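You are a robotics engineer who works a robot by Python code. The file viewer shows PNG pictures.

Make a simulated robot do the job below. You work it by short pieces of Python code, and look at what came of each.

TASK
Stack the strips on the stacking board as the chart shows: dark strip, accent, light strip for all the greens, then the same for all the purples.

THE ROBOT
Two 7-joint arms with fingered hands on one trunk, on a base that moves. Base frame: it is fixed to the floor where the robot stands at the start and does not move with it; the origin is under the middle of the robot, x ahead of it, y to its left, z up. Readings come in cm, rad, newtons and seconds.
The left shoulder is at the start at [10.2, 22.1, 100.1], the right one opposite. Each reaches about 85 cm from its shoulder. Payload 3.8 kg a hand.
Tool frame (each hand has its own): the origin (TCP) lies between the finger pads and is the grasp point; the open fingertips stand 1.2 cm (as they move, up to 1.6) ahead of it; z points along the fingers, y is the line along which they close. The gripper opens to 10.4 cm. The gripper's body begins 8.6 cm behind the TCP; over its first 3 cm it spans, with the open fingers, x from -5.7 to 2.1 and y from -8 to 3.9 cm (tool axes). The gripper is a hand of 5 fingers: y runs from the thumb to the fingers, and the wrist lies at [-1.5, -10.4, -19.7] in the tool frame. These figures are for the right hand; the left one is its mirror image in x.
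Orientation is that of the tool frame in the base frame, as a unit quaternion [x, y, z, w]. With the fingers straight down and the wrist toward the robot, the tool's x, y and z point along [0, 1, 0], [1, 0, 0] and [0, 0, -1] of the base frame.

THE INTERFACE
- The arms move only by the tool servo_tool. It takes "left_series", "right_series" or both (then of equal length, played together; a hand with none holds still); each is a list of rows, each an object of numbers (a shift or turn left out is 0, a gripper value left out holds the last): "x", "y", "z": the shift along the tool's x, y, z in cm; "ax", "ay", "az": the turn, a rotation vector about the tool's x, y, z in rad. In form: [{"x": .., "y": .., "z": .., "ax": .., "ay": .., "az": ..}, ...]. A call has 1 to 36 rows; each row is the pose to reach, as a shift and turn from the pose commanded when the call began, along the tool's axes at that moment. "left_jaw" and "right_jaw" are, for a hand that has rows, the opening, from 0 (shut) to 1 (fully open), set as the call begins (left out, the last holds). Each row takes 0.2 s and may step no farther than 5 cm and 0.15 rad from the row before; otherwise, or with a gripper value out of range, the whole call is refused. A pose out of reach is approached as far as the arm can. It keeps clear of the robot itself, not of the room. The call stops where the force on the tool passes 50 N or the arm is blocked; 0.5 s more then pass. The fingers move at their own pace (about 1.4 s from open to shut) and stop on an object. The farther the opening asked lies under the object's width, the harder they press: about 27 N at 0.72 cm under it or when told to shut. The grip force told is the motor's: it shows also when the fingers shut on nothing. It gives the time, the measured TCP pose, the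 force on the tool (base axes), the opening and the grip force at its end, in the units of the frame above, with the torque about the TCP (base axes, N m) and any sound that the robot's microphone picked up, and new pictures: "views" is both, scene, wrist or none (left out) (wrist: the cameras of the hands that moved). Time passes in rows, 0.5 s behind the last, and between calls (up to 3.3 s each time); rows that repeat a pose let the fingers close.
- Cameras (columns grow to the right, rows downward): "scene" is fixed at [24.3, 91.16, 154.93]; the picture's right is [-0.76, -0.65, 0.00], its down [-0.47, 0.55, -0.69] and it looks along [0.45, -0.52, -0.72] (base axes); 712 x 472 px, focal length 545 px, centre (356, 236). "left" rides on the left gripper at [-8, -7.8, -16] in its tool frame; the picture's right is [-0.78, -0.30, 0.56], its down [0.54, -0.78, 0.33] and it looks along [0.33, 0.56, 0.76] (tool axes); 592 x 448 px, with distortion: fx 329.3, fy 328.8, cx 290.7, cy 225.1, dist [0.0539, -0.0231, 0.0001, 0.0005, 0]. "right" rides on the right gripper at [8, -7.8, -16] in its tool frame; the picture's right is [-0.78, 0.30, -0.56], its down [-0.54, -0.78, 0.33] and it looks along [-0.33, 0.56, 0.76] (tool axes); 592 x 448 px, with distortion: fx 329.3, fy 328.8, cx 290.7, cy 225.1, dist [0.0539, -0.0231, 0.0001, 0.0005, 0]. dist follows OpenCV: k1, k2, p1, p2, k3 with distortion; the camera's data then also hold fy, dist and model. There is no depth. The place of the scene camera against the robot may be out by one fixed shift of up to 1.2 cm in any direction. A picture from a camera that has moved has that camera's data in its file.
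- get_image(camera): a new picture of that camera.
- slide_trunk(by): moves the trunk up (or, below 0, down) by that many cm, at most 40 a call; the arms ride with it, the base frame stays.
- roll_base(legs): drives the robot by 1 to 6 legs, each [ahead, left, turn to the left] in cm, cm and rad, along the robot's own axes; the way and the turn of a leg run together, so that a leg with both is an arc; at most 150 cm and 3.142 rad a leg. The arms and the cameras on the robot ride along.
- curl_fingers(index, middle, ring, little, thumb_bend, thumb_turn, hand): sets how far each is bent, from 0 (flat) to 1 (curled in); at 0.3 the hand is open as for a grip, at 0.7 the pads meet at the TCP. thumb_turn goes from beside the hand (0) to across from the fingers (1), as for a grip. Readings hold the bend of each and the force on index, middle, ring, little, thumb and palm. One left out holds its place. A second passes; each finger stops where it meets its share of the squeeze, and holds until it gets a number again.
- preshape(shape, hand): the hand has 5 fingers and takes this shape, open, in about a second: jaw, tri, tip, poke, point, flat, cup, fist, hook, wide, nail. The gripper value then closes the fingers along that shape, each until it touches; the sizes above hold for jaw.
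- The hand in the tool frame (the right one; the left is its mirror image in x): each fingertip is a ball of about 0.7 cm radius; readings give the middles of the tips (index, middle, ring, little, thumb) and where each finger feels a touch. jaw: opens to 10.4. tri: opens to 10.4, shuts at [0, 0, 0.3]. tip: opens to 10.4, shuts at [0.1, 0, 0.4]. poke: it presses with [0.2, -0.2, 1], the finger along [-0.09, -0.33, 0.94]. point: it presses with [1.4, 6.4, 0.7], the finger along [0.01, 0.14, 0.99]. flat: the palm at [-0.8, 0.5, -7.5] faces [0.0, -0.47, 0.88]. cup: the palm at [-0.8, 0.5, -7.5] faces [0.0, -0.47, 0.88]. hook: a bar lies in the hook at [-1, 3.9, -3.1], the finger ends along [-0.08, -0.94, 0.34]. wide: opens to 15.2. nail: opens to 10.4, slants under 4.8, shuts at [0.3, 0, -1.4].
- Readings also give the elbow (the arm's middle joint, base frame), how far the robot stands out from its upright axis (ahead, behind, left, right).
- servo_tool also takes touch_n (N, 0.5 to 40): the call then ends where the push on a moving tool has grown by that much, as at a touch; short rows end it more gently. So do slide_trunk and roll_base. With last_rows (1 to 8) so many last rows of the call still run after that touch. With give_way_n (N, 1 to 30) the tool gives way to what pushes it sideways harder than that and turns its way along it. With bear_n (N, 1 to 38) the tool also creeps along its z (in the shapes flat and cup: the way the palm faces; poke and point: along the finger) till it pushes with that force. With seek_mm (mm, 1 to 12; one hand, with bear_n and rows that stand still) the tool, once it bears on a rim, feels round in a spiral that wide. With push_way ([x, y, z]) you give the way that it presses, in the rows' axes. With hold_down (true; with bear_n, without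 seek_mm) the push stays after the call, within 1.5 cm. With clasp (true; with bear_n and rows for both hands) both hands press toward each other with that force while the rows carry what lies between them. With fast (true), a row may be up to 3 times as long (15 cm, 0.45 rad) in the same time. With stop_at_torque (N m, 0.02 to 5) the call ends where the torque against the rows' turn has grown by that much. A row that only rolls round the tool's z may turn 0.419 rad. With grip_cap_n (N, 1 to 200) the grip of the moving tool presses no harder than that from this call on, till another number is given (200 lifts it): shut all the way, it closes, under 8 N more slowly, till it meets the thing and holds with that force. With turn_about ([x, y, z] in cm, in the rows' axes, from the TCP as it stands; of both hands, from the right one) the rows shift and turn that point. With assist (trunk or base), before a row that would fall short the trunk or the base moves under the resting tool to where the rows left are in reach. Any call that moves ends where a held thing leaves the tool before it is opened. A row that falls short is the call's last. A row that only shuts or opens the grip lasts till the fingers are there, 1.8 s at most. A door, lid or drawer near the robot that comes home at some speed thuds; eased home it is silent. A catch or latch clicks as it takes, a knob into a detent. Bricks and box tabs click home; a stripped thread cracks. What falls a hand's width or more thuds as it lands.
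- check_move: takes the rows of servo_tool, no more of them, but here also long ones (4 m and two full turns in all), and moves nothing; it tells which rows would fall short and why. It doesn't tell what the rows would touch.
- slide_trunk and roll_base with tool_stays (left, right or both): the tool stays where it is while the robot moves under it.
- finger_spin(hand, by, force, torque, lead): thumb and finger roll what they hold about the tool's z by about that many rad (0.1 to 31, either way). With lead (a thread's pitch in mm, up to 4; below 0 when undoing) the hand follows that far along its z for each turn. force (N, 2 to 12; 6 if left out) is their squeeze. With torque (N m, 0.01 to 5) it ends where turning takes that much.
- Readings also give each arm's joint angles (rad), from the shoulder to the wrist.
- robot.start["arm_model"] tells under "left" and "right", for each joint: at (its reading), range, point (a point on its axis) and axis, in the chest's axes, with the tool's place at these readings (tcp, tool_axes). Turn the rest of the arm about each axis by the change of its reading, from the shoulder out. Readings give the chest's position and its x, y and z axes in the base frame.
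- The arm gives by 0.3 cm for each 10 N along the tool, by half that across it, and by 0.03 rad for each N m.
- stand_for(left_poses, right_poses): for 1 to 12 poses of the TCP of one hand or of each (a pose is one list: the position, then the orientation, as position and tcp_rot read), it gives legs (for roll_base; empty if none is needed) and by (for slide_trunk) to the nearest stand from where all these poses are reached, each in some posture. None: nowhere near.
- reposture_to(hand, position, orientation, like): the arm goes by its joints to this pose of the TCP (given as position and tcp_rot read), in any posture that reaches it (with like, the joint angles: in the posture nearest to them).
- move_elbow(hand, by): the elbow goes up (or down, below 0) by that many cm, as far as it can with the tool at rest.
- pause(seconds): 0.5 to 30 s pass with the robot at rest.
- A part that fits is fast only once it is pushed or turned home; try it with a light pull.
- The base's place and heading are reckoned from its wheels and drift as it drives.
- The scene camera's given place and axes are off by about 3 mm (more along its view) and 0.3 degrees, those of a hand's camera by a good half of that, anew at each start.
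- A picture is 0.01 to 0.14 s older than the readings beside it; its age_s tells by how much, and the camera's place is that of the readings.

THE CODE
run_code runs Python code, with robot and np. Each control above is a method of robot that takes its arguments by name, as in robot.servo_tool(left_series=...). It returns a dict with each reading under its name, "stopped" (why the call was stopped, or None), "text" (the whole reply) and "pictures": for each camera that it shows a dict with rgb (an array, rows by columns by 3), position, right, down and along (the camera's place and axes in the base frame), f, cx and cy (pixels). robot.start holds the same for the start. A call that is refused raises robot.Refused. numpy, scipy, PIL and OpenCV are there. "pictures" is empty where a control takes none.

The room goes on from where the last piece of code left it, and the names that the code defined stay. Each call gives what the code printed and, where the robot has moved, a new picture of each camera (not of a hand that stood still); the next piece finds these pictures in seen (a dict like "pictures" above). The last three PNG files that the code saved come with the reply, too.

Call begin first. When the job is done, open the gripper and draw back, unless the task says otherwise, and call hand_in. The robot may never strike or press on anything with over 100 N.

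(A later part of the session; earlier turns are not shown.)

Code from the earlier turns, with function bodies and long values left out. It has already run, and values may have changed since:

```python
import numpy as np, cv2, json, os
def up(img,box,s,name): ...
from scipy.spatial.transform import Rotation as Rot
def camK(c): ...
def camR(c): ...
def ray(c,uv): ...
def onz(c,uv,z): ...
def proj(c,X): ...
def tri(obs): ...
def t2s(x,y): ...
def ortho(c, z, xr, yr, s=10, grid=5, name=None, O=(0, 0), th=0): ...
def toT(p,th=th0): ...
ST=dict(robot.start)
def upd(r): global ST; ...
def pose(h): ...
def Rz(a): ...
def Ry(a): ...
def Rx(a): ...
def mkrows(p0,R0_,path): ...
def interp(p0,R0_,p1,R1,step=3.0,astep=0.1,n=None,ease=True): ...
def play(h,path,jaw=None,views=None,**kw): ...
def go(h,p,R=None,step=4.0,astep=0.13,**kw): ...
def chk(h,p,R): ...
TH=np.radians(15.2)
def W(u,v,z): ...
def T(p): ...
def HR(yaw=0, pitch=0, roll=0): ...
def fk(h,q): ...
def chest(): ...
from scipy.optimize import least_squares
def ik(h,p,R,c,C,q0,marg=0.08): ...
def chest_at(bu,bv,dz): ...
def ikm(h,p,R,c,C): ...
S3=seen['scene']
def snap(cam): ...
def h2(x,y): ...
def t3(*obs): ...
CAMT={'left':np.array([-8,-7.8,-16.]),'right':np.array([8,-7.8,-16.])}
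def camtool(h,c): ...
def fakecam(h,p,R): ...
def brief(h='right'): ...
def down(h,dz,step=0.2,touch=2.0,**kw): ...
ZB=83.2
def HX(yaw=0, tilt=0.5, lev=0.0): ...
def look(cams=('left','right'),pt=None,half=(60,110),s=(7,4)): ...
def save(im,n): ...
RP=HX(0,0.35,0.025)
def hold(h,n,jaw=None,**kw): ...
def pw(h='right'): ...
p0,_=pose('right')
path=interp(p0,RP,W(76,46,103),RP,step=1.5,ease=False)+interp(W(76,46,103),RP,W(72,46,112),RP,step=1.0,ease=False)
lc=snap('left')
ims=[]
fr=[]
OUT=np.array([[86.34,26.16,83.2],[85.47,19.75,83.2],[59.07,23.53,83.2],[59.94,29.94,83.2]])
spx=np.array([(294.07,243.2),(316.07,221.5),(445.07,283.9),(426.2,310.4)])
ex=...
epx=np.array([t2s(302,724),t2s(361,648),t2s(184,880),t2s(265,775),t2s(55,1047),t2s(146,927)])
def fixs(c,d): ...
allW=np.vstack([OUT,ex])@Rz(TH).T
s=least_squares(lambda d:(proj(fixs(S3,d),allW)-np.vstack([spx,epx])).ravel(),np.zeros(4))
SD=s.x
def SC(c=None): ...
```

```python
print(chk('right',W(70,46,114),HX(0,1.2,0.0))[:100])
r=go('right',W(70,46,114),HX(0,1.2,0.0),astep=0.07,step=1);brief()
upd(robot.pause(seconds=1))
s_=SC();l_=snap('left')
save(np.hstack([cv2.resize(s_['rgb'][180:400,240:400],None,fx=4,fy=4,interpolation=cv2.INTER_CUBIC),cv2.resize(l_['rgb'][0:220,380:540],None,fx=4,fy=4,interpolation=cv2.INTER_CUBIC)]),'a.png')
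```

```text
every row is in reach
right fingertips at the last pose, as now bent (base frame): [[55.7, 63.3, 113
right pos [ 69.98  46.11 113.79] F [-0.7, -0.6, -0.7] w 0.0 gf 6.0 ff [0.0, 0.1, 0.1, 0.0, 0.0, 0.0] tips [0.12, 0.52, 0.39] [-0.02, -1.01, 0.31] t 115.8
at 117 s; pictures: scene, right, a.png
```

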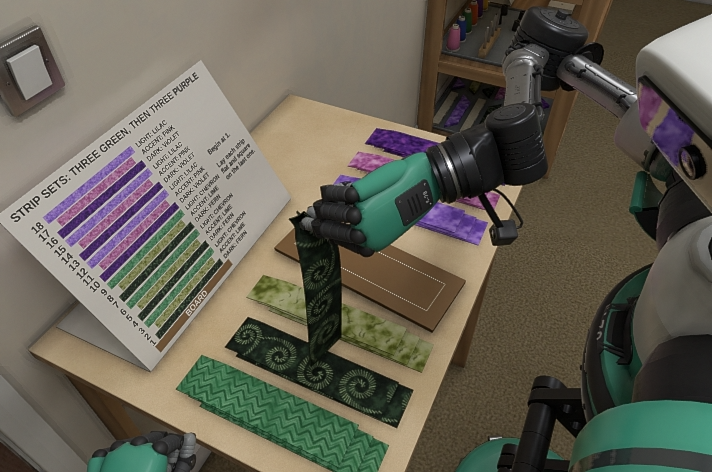

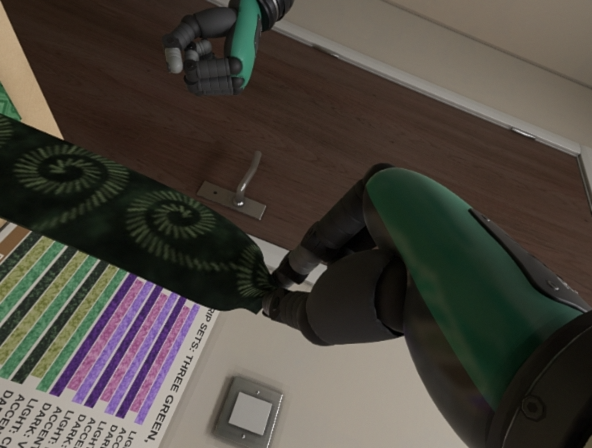

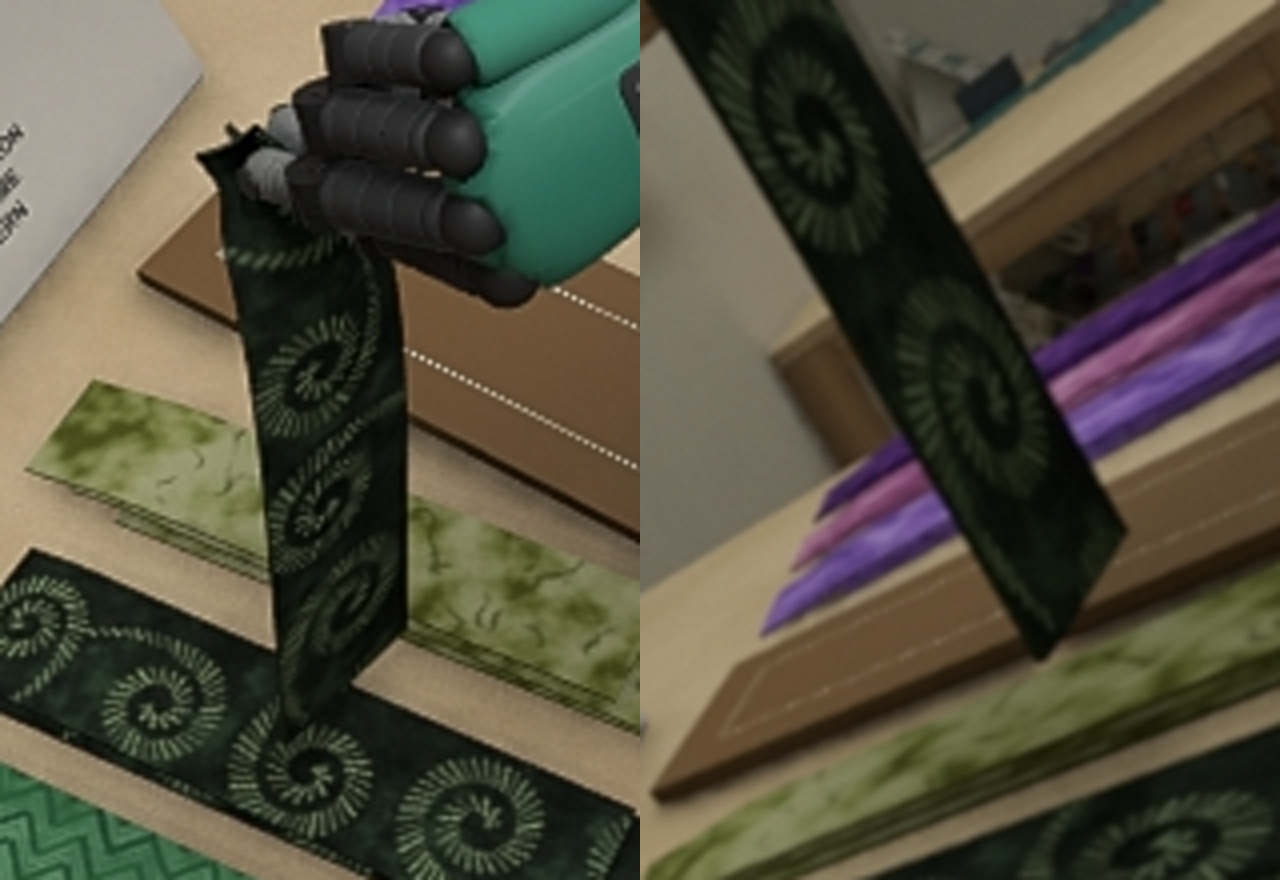

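```python
f1=lambda p:(240+p[0]/4-0.375,180+p[1]/4-0.375);f2=lambda p:(380+(p[0]-640)/4-0.375,(p[1])/4-0.375)
A,e=tri([(s_,f1((406,635))),(l_,f2((1127,532)))]);B,e2=tri([(s_,f1((281,745))),(l_,f2((1040,660)))])
print(T(A),T(B),e,e2,np.linalg.norm(A-B),np.degrees(np.arctan2(*(T(B)-T(A))[:2])))
```

```text
[68.35 43.57 88.38] [70.12 49.46 88.58] [array([0.5, 0.2]), array([-0.9,  0.2])] [array([1. , 0.5]), array([-2. ,  0.5])] 6.155706957582059 16.73819557625446
at 117 s; pictures: none, as the robot has not moved
```

```python
BO=np.array([59.5,26.73]);BA=np.arctan2(22.955-26.735,85.905-59.505);LEN=26.67
def B(s,t,z):
    c,n=np.cos(BA),np.sin(BA);return W(BO[0]+c*s-n*t,BO[1]+n*s+c*t,z)
def toB(p):
    q=T(p).reshape(-1,3).copy();q[:,:2]-=BO;q=q@Rz(BA);return q[0] if np.ndim(p)==1 else q
BOw=W(BO[0],BO[1],0)[:2]
RL=HR(np.radians(-68),np.radians(42));PL=W(52,76,101)-RL@CAMT['left']
go('left',PL,RL)
go('right',B(1.2,-0.2,ZB+27.0),HX(BA+np.radians(15),1.2,0.0),step=1.2,astep=0.05);brief()
upd(robot.pause(seconds=2))
def pair(pt,hs=50,hl=50,sc=8,g=0.75,marks=None):
    global PAIR
    cs=[SC(),snap('left')];ims=[];PAIR=[]
    for c,hf in zip(cs,(hs,hl)):
        uv=proj(c,pt)[0].astype(int);H_,W_=c['rgb'].shape[:2]
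        x0=int(np.clip(uv[0]-hf,0,W_-2*hf));y0=int(np.clip(uv[1]-hf,0,H_-2*hf));k=400/hf
        im=(255*(c['rgb'][y0:y0+2*hf,x0:x0+2*hf]/255.)**g).astype(np.uint8)
        im=cv2.resize(im,(800,800),interpolation=cv2.INTER_CUBIC)
        if marks is not None:
            for m in proj(c,marks):
                cv2.circle(im,(int((m[0]-x0+0.5)*k),int((m[1]-y0+0.5)*k)),4,(255,0,0),-1)
        ims.append(im);PAIR.append((c,x0,y0,k))
    return np.hstack(ims)
def pp(i,p):
    c,x0,y0,k=PAIR[i];return c,(x0+(p[0]-800*i)/k-0.5,y0+p[1]/k-0.5)
def ptri(a,b):
    X,e=tri([pp(0,a),pp(1,b)]);return toB(X),np.array(e).ravel()
def pz(i,a,z):
    c,uv=pp(i,a);return toB(onz(c,[uv],z)[0])
save(pair(B(2,0,ZB+3),marks=[B(0,3.2,ZB),B(0,-3.2,ZB)]),'a.png')
```

```text
go err right [ 3.15 17.    3.11] 0.101
time_s: 120.6
left_position: [46.75, 78.76, 94.48]
left_tcp_rot: [0.885, 0.298, 0.113, 0.339]
left_contact_force: [-0.2, 0.4, 0.5]
left_wrist_torque: [0.0, -0.01, 0.03]
left_grip_width: 0.0
left_grip_force: 0.1
left_shape: fist
left_bend: [1.0, 1.0, 1.0, 1.0, 0.86, 0.84]
left_finger forces: [0.0, 0.
right pos [ 68.16  41.94 113.31] F [0.6, 0.3, -0.4] w 0.0 gf 6.2 ff [0.0, 0.0, 0.0, 0.1, 0.0, 0.0] tips [0.12, 0.52, 0.39] [-0.02, -1.01, 0.31] t 120.6
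at 123 s; pictures: scene, right, left, a.png
```

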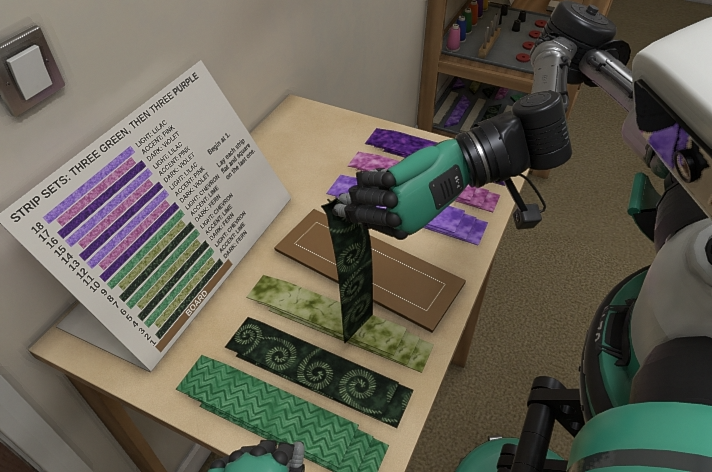

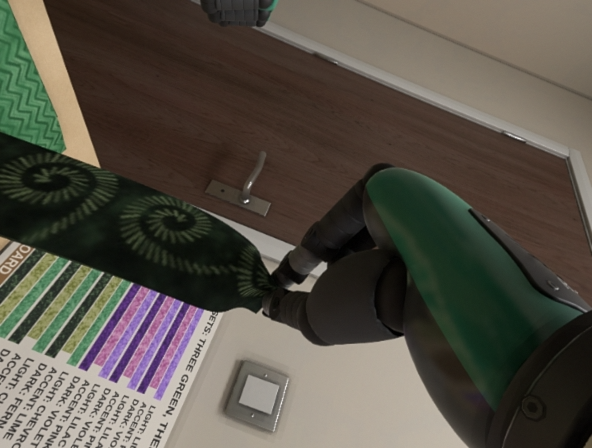

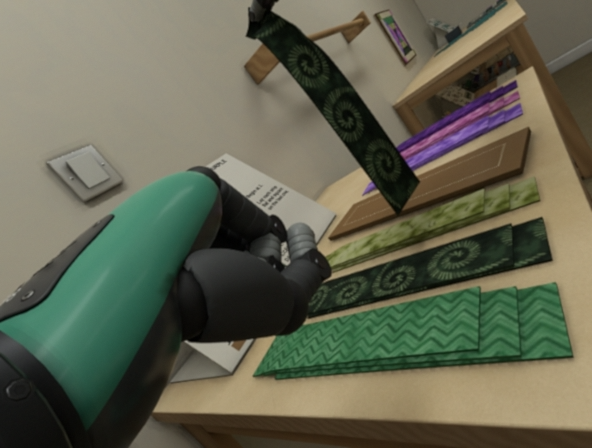

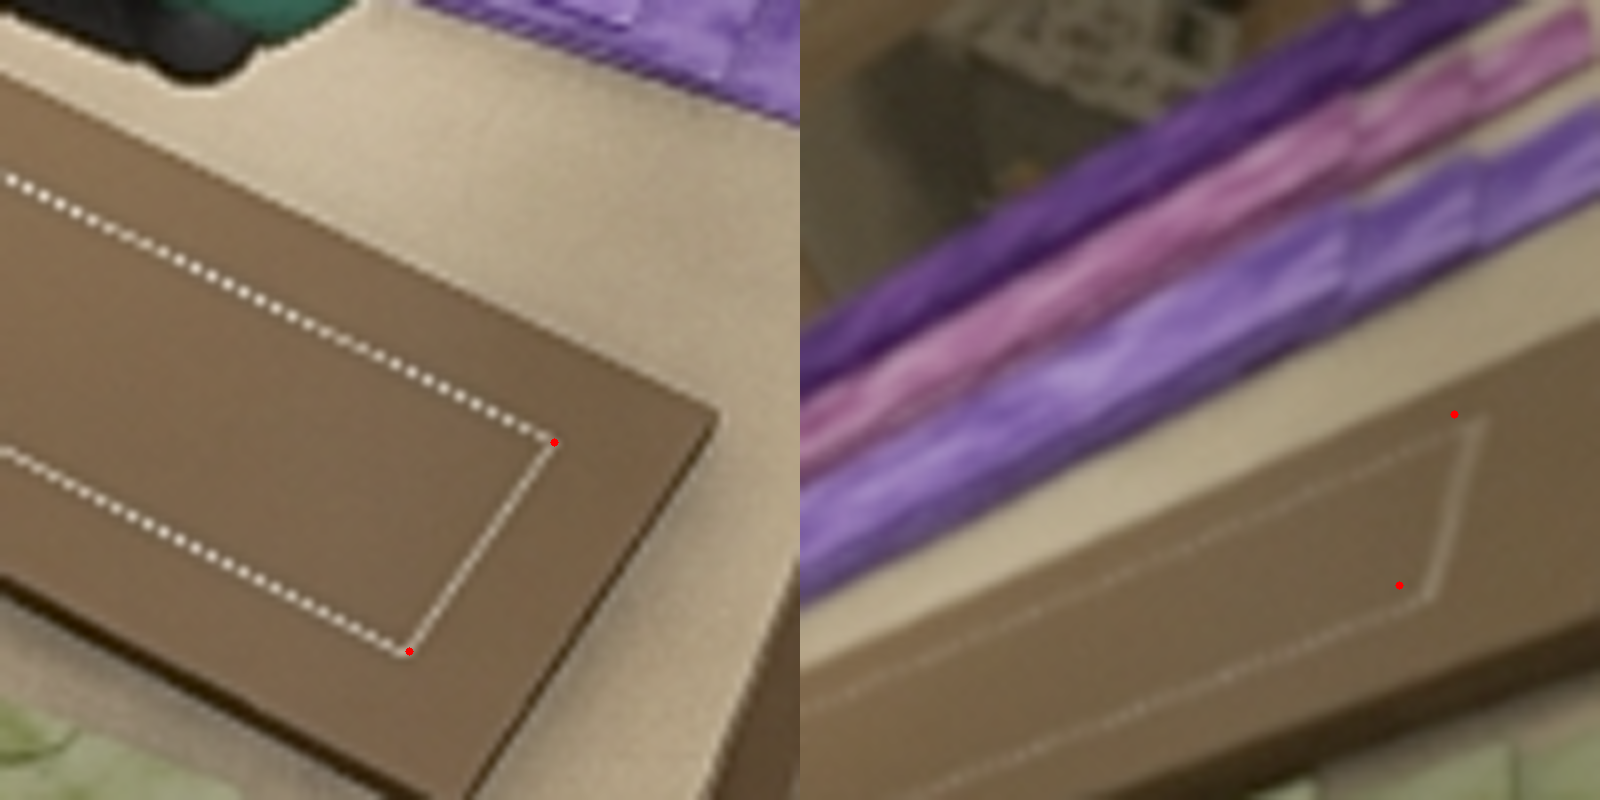

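```python
print(ST['right_joint angles'],ST['right_elbow'])
for tilt in (1.2,1.0,0.8,0.6,0.35):
  for yw in (15,30):
    print(tilt,yw,chk('right',B(1.2,-0.2,ZB+27.0),HX(BA+np.radians(yw),tilt,0.0)).split('right fingertips')[0][:400])
```

```text
[1.787, 0.836, -1.3, 2.51, 0.71, -1.079, -0.113] [50.22, 12.41, 116.02]
1.2 15 right hand would fall short: row 1 (row 1: joint 4 at its end (1 is at the shoulder); short by 17.5 cm and 0.087 rad; the last pose is in reach with the trunk moved by -20.0 cm; with assist the robot looks for a place from which the rows are in reach)

1.2 30 right hand would fall short: row 1 (row 1: joint 4 at its end (1 is at the shoulder); short by 17.5 cm and 0.367 rad; the last pose is in reach with the trunk moved by -15.0 cm; with assist the robot looks for a place from which the rows are in reach)

1.0 15 right hand would fall short: row 1 (row 1: joint 4 at its end (1 is at the shoulder); short by 17.5 cm and 0.227 rad; the last pose is in reach with the trunk moved by -15.0 cm; with assist the robot looks for a place from which the rows are in reach)

1.0 30 right hand would fall short: row 1 (row 1: joint 4 at its end (1 is at the shoulder); short by 17.5 cm and 0.419 rad; the last pose is in reach with the trunk moved by -10.0 cm; with assist the robot looks for a place from which the rows are in reach)

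0.8 15 right hand would fall short: row 1 (row 1: joint 4 at its end (1 is at the shoulder); short by 17.4 cm and 0.401 rad; the last pose is in reach with the trunk moved by -10.0 cm; with assist the robot looks for a place from which the rows are in reach)

0.8 30 right hand would fall short: row 1 (row 1: joint 4 at its end (1 is at the shoulder); short by 17.4 cm and 0.524 rad; another posture of the arm reaches the last pose; with assist the robot looks for a place from which the rows are in reach)

0.6 15 right hand would fall short: row 1 (row 1: joint 4 at its end (1 is at the shoulder); short by 17.2 cm and 0.593 rad; another posture of the arm reaches the last pose; with assist the robot looks for a place from which the rows are in reach)

0.6 30 right hand would fall short: row 1 (row 1: joint 4 at its end (1 is at the shoulder); short by 17.2 cm and 0.681 rad; another posture of the arm reaches the last pose; with assist the robot looks for a place from which the rows are in reach)

0.35 15 every row is in reach

0.35 30 every row is in reach
at 124 s; pictures: scene
```

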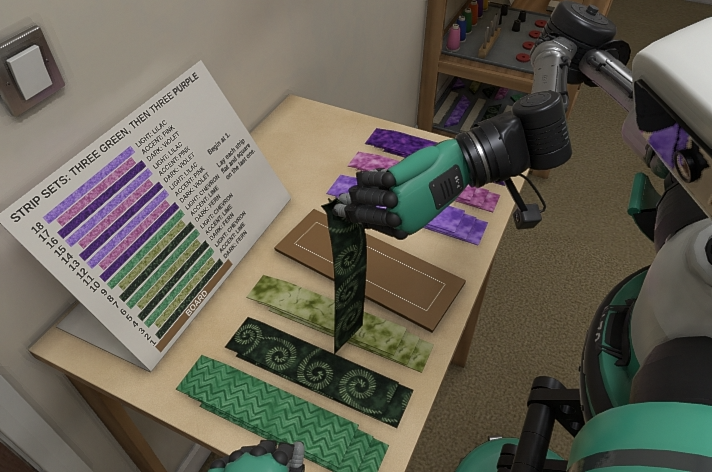

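```python
def go(h,p,R=None,step=4.0,astep=0.13,**kw):
    p0,R0_=pose(h)
    if R is None: R=R0_
    r=play(h,interp(p0,R0_,p,R,step,astep),**kw)
    p1,R1=pose(h);e=np.linalg.norm(p1-p);ea=np.linalg.norm(Rot.from_matrix(R1.T@R).as_rotvec())
    if e>0.5 or ea>0.03:
        print('go err',h,p1-np.array(p),round(ea,3),ST[h+'_joint angles'],r['text'][-400:]); raise RuntimeError('fell short')
    return r
RH=HX(BA+np.radians(25),0.45,0.0)
go('right',W(69,40,113.5),RH,step=1.2,astep=0.06)
print(chk('right',B(2.5,0.9,ZB+27.0),RH)[:200])
go('right',B(2.5,0.9,ZB+26.5),RH,step=1.2,astep=0.06);brief();print(ST['right_joint angles'])
upd(robot.pause(seconds=3))
save(pair(B(2,0,ZB+3),marks=[B(0,3.2,ZB),B(0,-3.2,ZB)]),'a.png')
```

```text
every row is in reach
right fingertips at the last pose, as now bent (base frame): [[52.7, 43.0, 110.0], [51.6, 41.4, 116.0], [52.6, 41.9, 117.4], [53.4, 42.3, 118.4], [53.5, 41.8, 110.0]]
right pos [ 62.14  27.29 109.98] F [-0.2, -0.3, -0.1] w 0.0 gf 5.8 ff [0.0, 0.0, 0.0, 0.1, 0.1, 0.0] tips [0.12, 0.52, 0.39] [-0.02, -1.01, 0.31] t 132.5
[1.634, 1.299, -1.002, 2.265, 2.129, -1.232, -1.007]
at 136 s; pictures: scene, right, a.png
```

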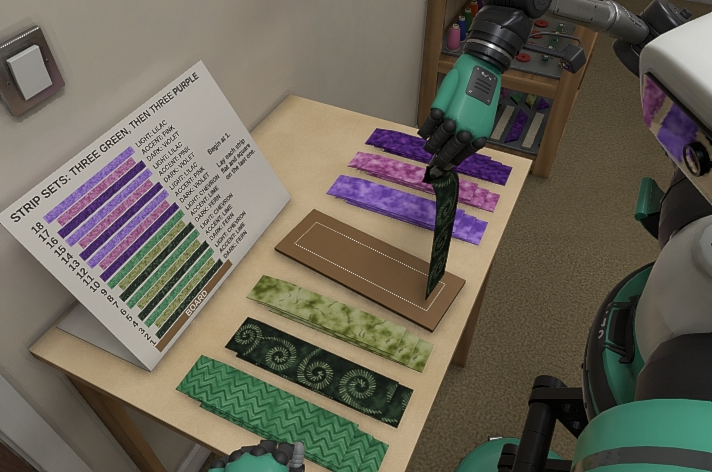

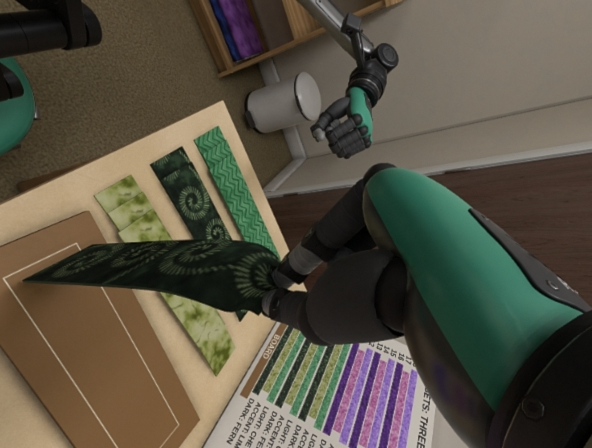

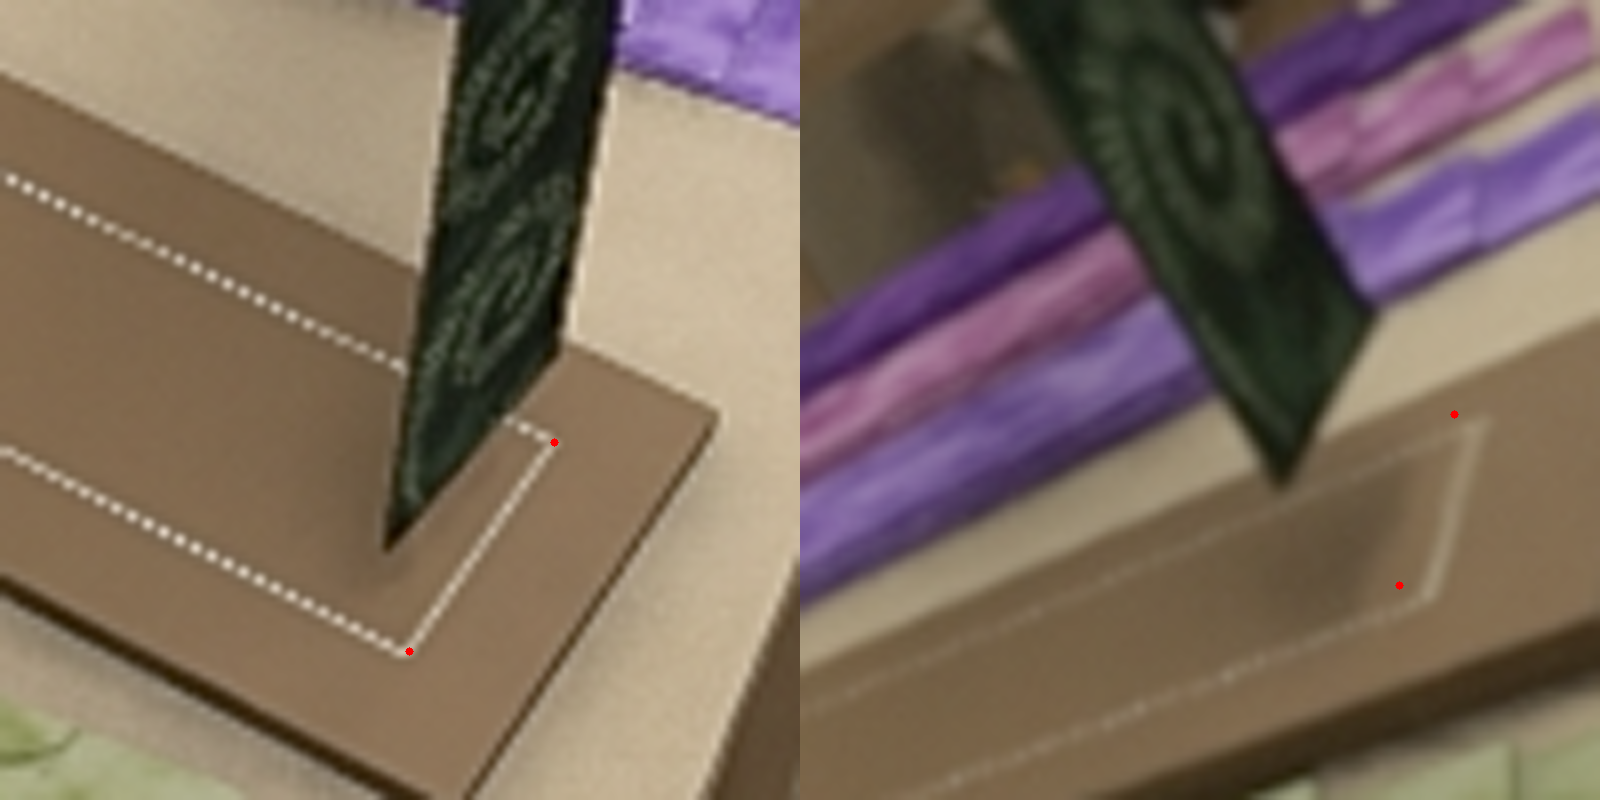

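```python
LOFF=np.array([3.8,1.3])
def LC():
    c=dict(snap('left'));c['cx']+=LOFF[0];c['cy']+=LOFF[1];return c
print(ptri((559,352),(1378-30,317-10)),ptri((387,553),(1283-30,491-10)))
print(toB(pose('right')[0]))
rc=seen['right'];print(toB(onz(rc,[(22,280),(92,245)],85.3)))
```

```text
(array([ 0.45, -3.4 , 85.71]), array([-0.7, -0.2,  0.9, -0.5])) (array([ 0.89,  3.15, 85.77]), array([-0.5, -0.1,  0.7, -0.4]))
[  2.53   0.94 109.98]
[[ 0.36 -2.66 85.3 ]
 [ 0.4   3.69 85.3 ]]
at 136 s; pictures: none, as the robot has not moved
```

```python
def pair(pt,hs=50,hl=50,g=0.75,marks=None):
    global PAIR
    cs=[SC(),LC()];ims=[];PAIR=[]
    for c,hf in zip(cs,(hs,hl)):
        uv=proj(c,pt)[0].astype(int);H_,W_=c['rgb'].shape[:2]
        x0=int(np.clip(uv[0]-hf,0,W_-2*hf));y0=int(np.clip(uv[1]-hf,0,H_-2*hf));k=400/hf
        im=(255*(c['rgb'][y0:y0+2*hf,x0:x0+2*hf]/255.)**g).astype(np.uint8)
        im=cv2.resize(im,(800,800),interpolation=cv2.INTER_CUBIC)
        if marks is not None:
            for m in proj(c,marks):
                cv2.circle(im,(int((m[0]-x0+0.5)*k),int((m[1]-y0+0.5)*k)),4,(255,0,0),-1)
        ims.append(im);PAIR.append((c,x0,y0,k))
    return np.hstack(ims)
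def polypath(wps,step=0.7,zs=ZB):
    # waypoints: s,t,h,yawdeg,tilt ; first is the present pose
    p0,R0_=pose('right');path=[]
    for s,t_,h,yw,tl in wps:
        p1=B(s,t_,zs+h);R1=HX(BA+np.radians(yw),tl,0.025)
        path+=interp(p0,R0_,p1,R1,step,0.05,ease=False);p0,R0_=p1,R1
    return path
play('right',polypath([(1.8,1.05,25.2,27,0.45),(1.9,1.05,24.3,27,0.45)],0.3))
play('right',polypath([(4.5,1.05,23.7,27,0.45),(8,1.0,22,26,0.45),(11,0.9,19.6,22,0.45)]));brief()
save(pair(B(5,0,ZB+3),hs=70,hl=70,marks=[B(0,3.2,ZB),B(0,-3.2,ZB)]),'a.png')
```

```text
right pos [ 70.55  25.98 102.63] F [-0.2, -0.3, -0.3] w 0.0 gf 6.3 ff [0.1, 0.0, 0.1, 0.0, 0.1, 0.0] tips [0.12, 0.52, 0.39] [-0.02, -1.01, 0.31] t 145.9
at 146 s; pictures: scene, right, a.png
```

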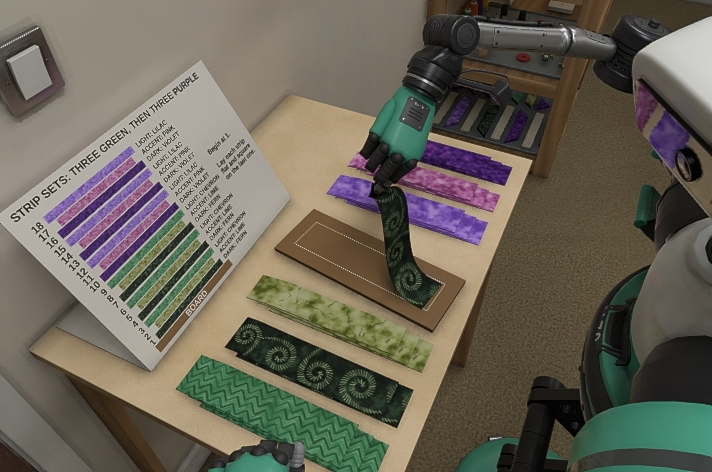

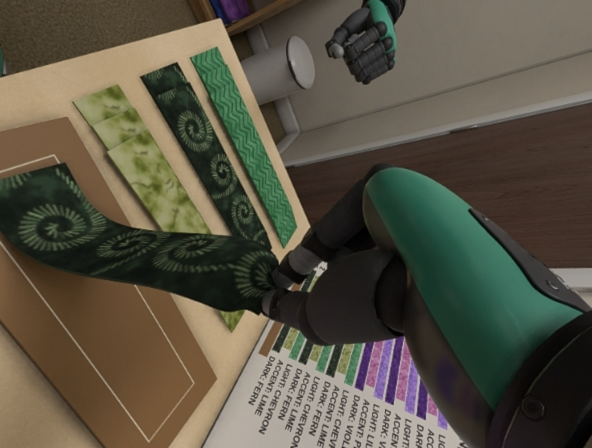

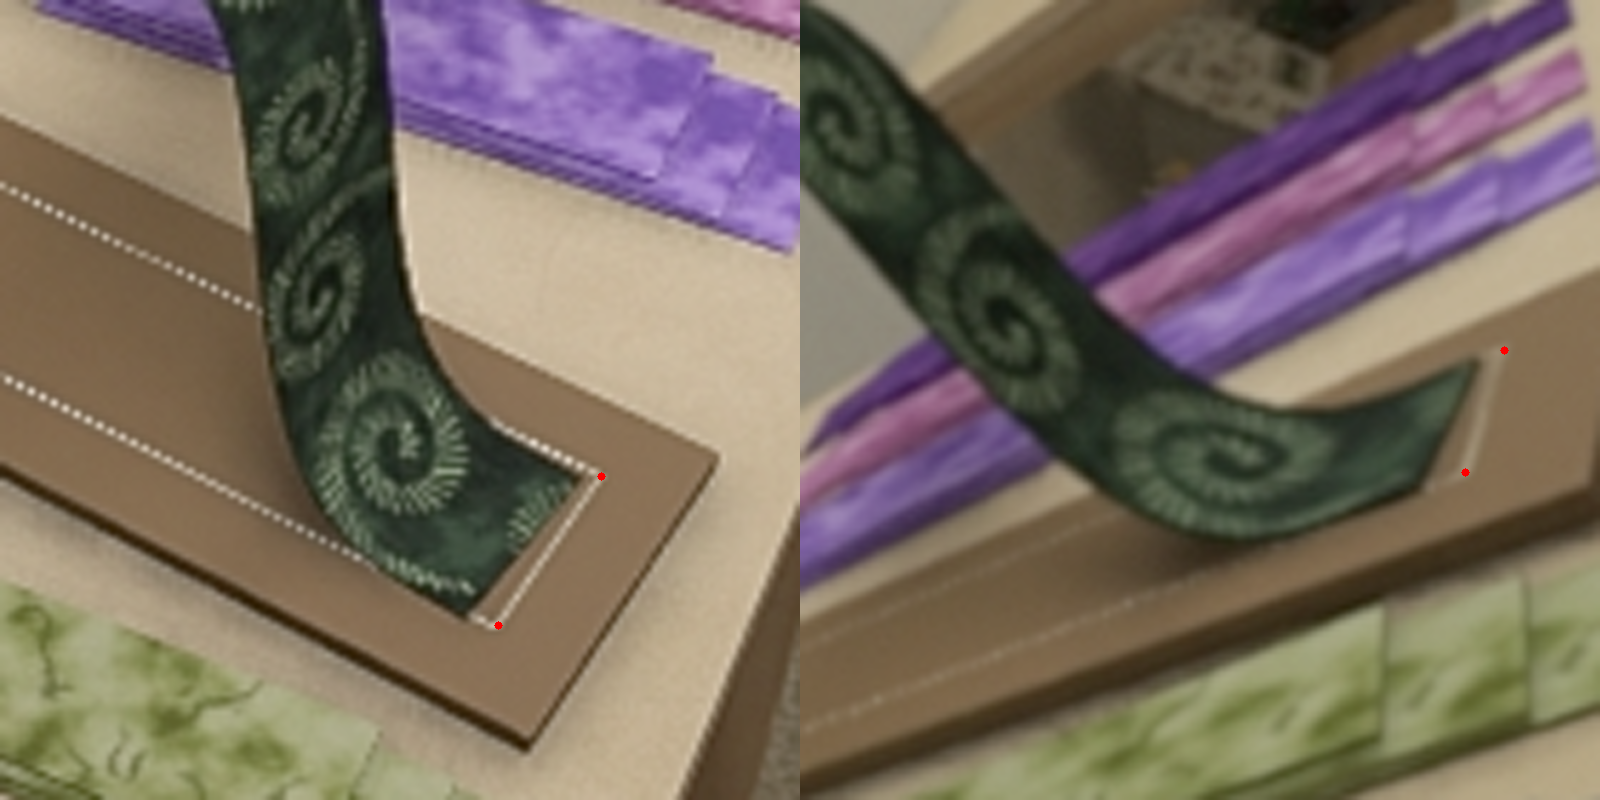

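```python
print(pz(0,(585,473),ZB+0.2),pz(0,(464,618),ZB+0.2))
play('right',polypath([(15.3,0.7,15,16,0.45),(19.6,0.5,10.2,10,0.42)]));brief()
a=pair(B(10,0,ZB+3),hs=90,hl=90,marks=[B(0,3.2,ZB),B(0,-3.2,ZB)])
play('right',polypath([(23,0.3,6,4,0.38),(24.9,0.15,3,0,0.35),(25.7,0.15,1.8,0,0.35)],0.5));brief()
save(a,'a.png')
save(pair(B(13,0,ZB+1),hs=100,hl=100,marks=[B(0,3.2,ZB),B(0,-3.2,ZB)]),'b.png')
```

```text
[ 0.41 -2.89 83.4 ] [ 0.86  3.65 83.4 ]
right pos [78.72 24.4  93.61] F [0.4, 0.4, -0.3] w 0.0 gf 6.0 ff [0.1, 0.0, 0.1, 0.0, 0.1, 0.1] tips [0.12, 0.52, 0.39] [-0.02, -1.01, 0.31] t 150.0
right pos [85.05 23.36 84.91] F [-0.5, 0.4, 0.4] w 0.0 gf 5.9 ff [0.1, 0.1, 0.0, 0.0, 0.0, 0.1] tips [0.22, 0.56, 0.42] [-0.06, -0.98, 0.45] t 155.1
at 155 s; pictures: scene, right, a.png, b.png
```

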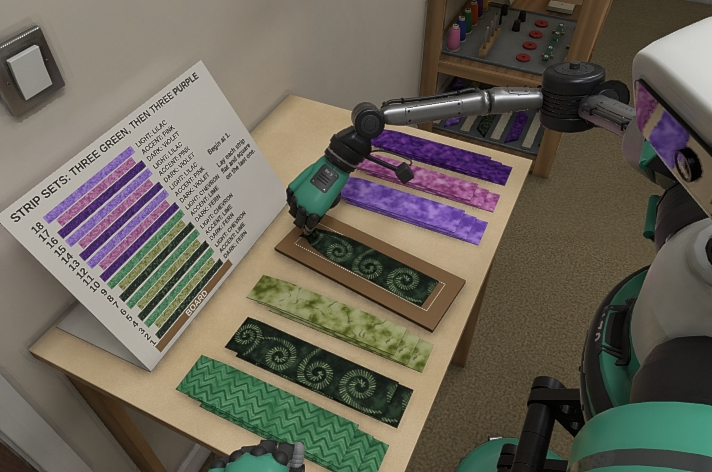

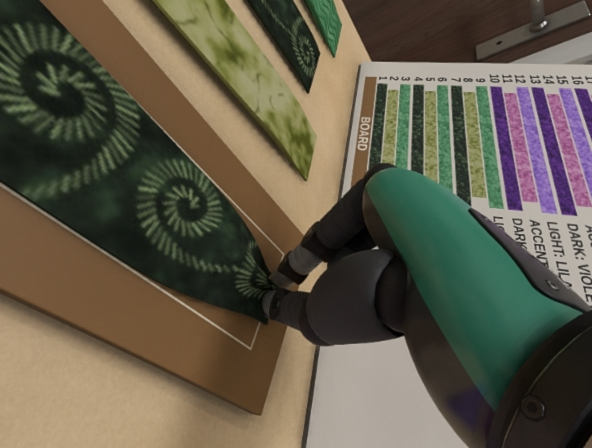

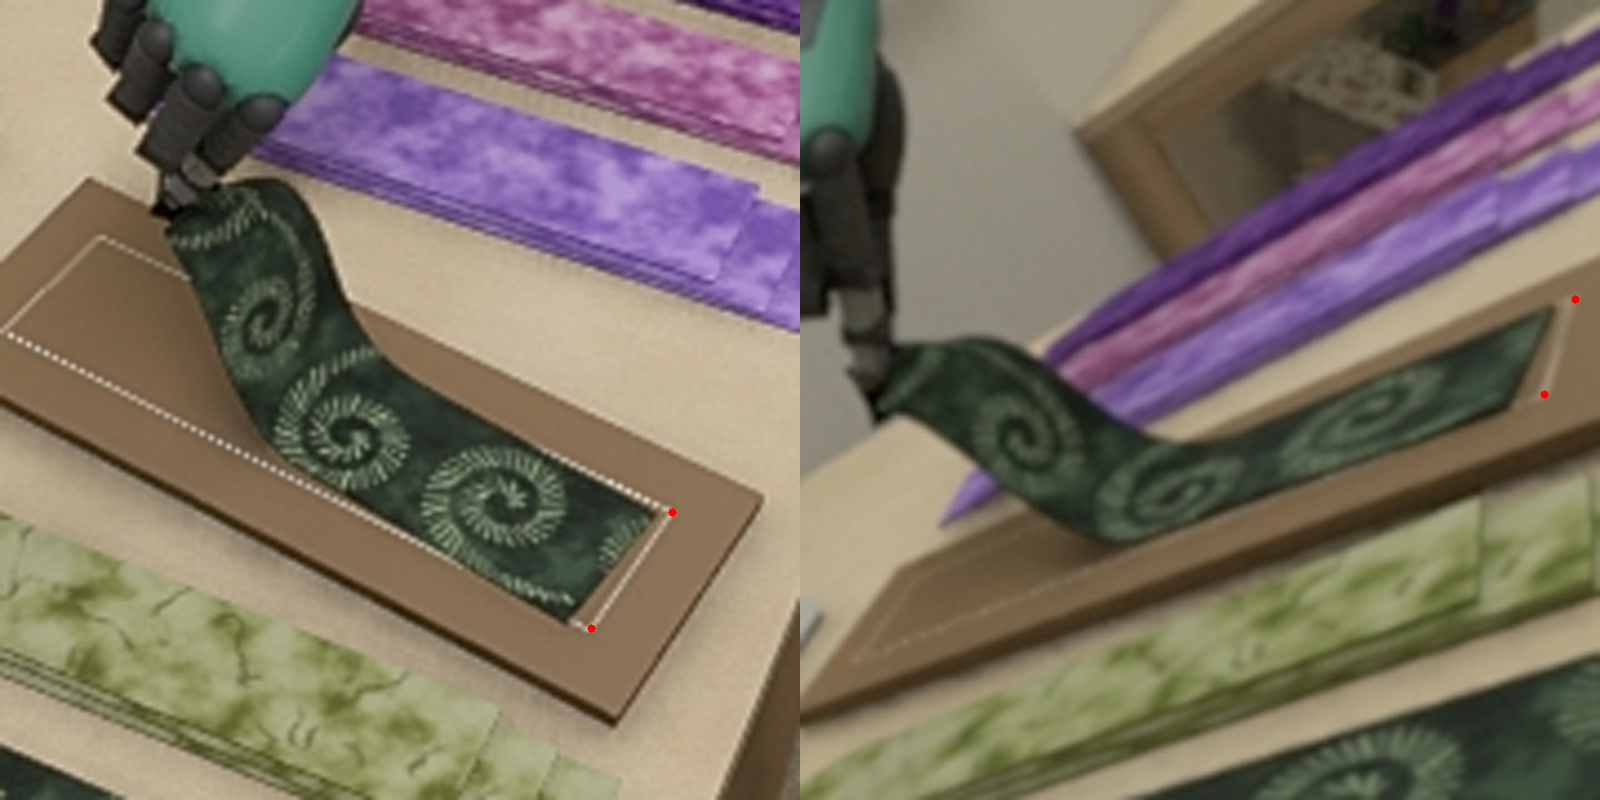

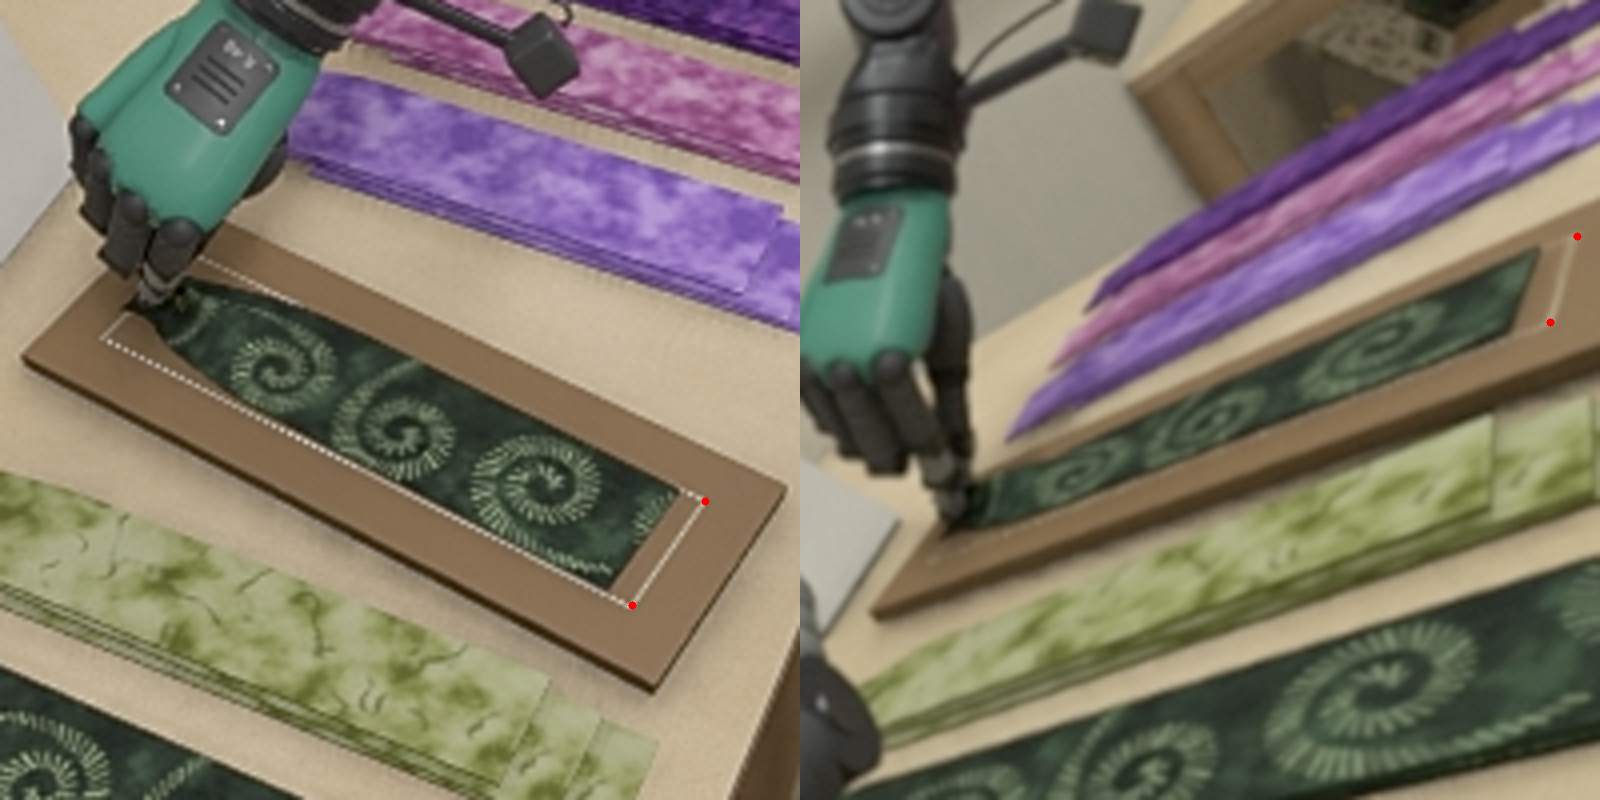

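```python
print(pz(0,(680,487),ZB+0.2),pz(0,(610,592),ZB+0.2))
RF=HX(BA,0.35,0.025)
go('right',B(25.6,0.15,ZB+1.4),RF,step=0.3);brief()
hold('right',5,jaw=0.35);brief()
a=look(half=(70,110))
go('right',B(25.3,0.15,ZB+6),RF,step=1.0)
save(np.vstack([a,look(half=(70,140),pt=B(24,0,ZB))]),'a.png')
```

```text
[ 1.18 -3.16 83.4 ] [ 1.03  3.25 83.4 ]
right pos [84.94 23.22 84.69] F [-0.6, 0.6, 0.1] w 0.0 gf 6.1 ff [0.1, 0.0, 0.0, 0.0, 0.0, 0.0] tips [0.22, 0.56, 0.42] [-0.06, -0.98, 0.45] t 155.7
right pos [84.93 23.21 84.69] F [0.3, 0.3, 0.5] w 3.58 gf 0.0 ff [0.0, 0.1, 0.1, 0.0, 0.1, 0.0] tips [0.01, 2.51, 0.38] [-0.03, -2.6, 0.3] t 157.5
at 159 s; pictures: scene, right, a.png
```

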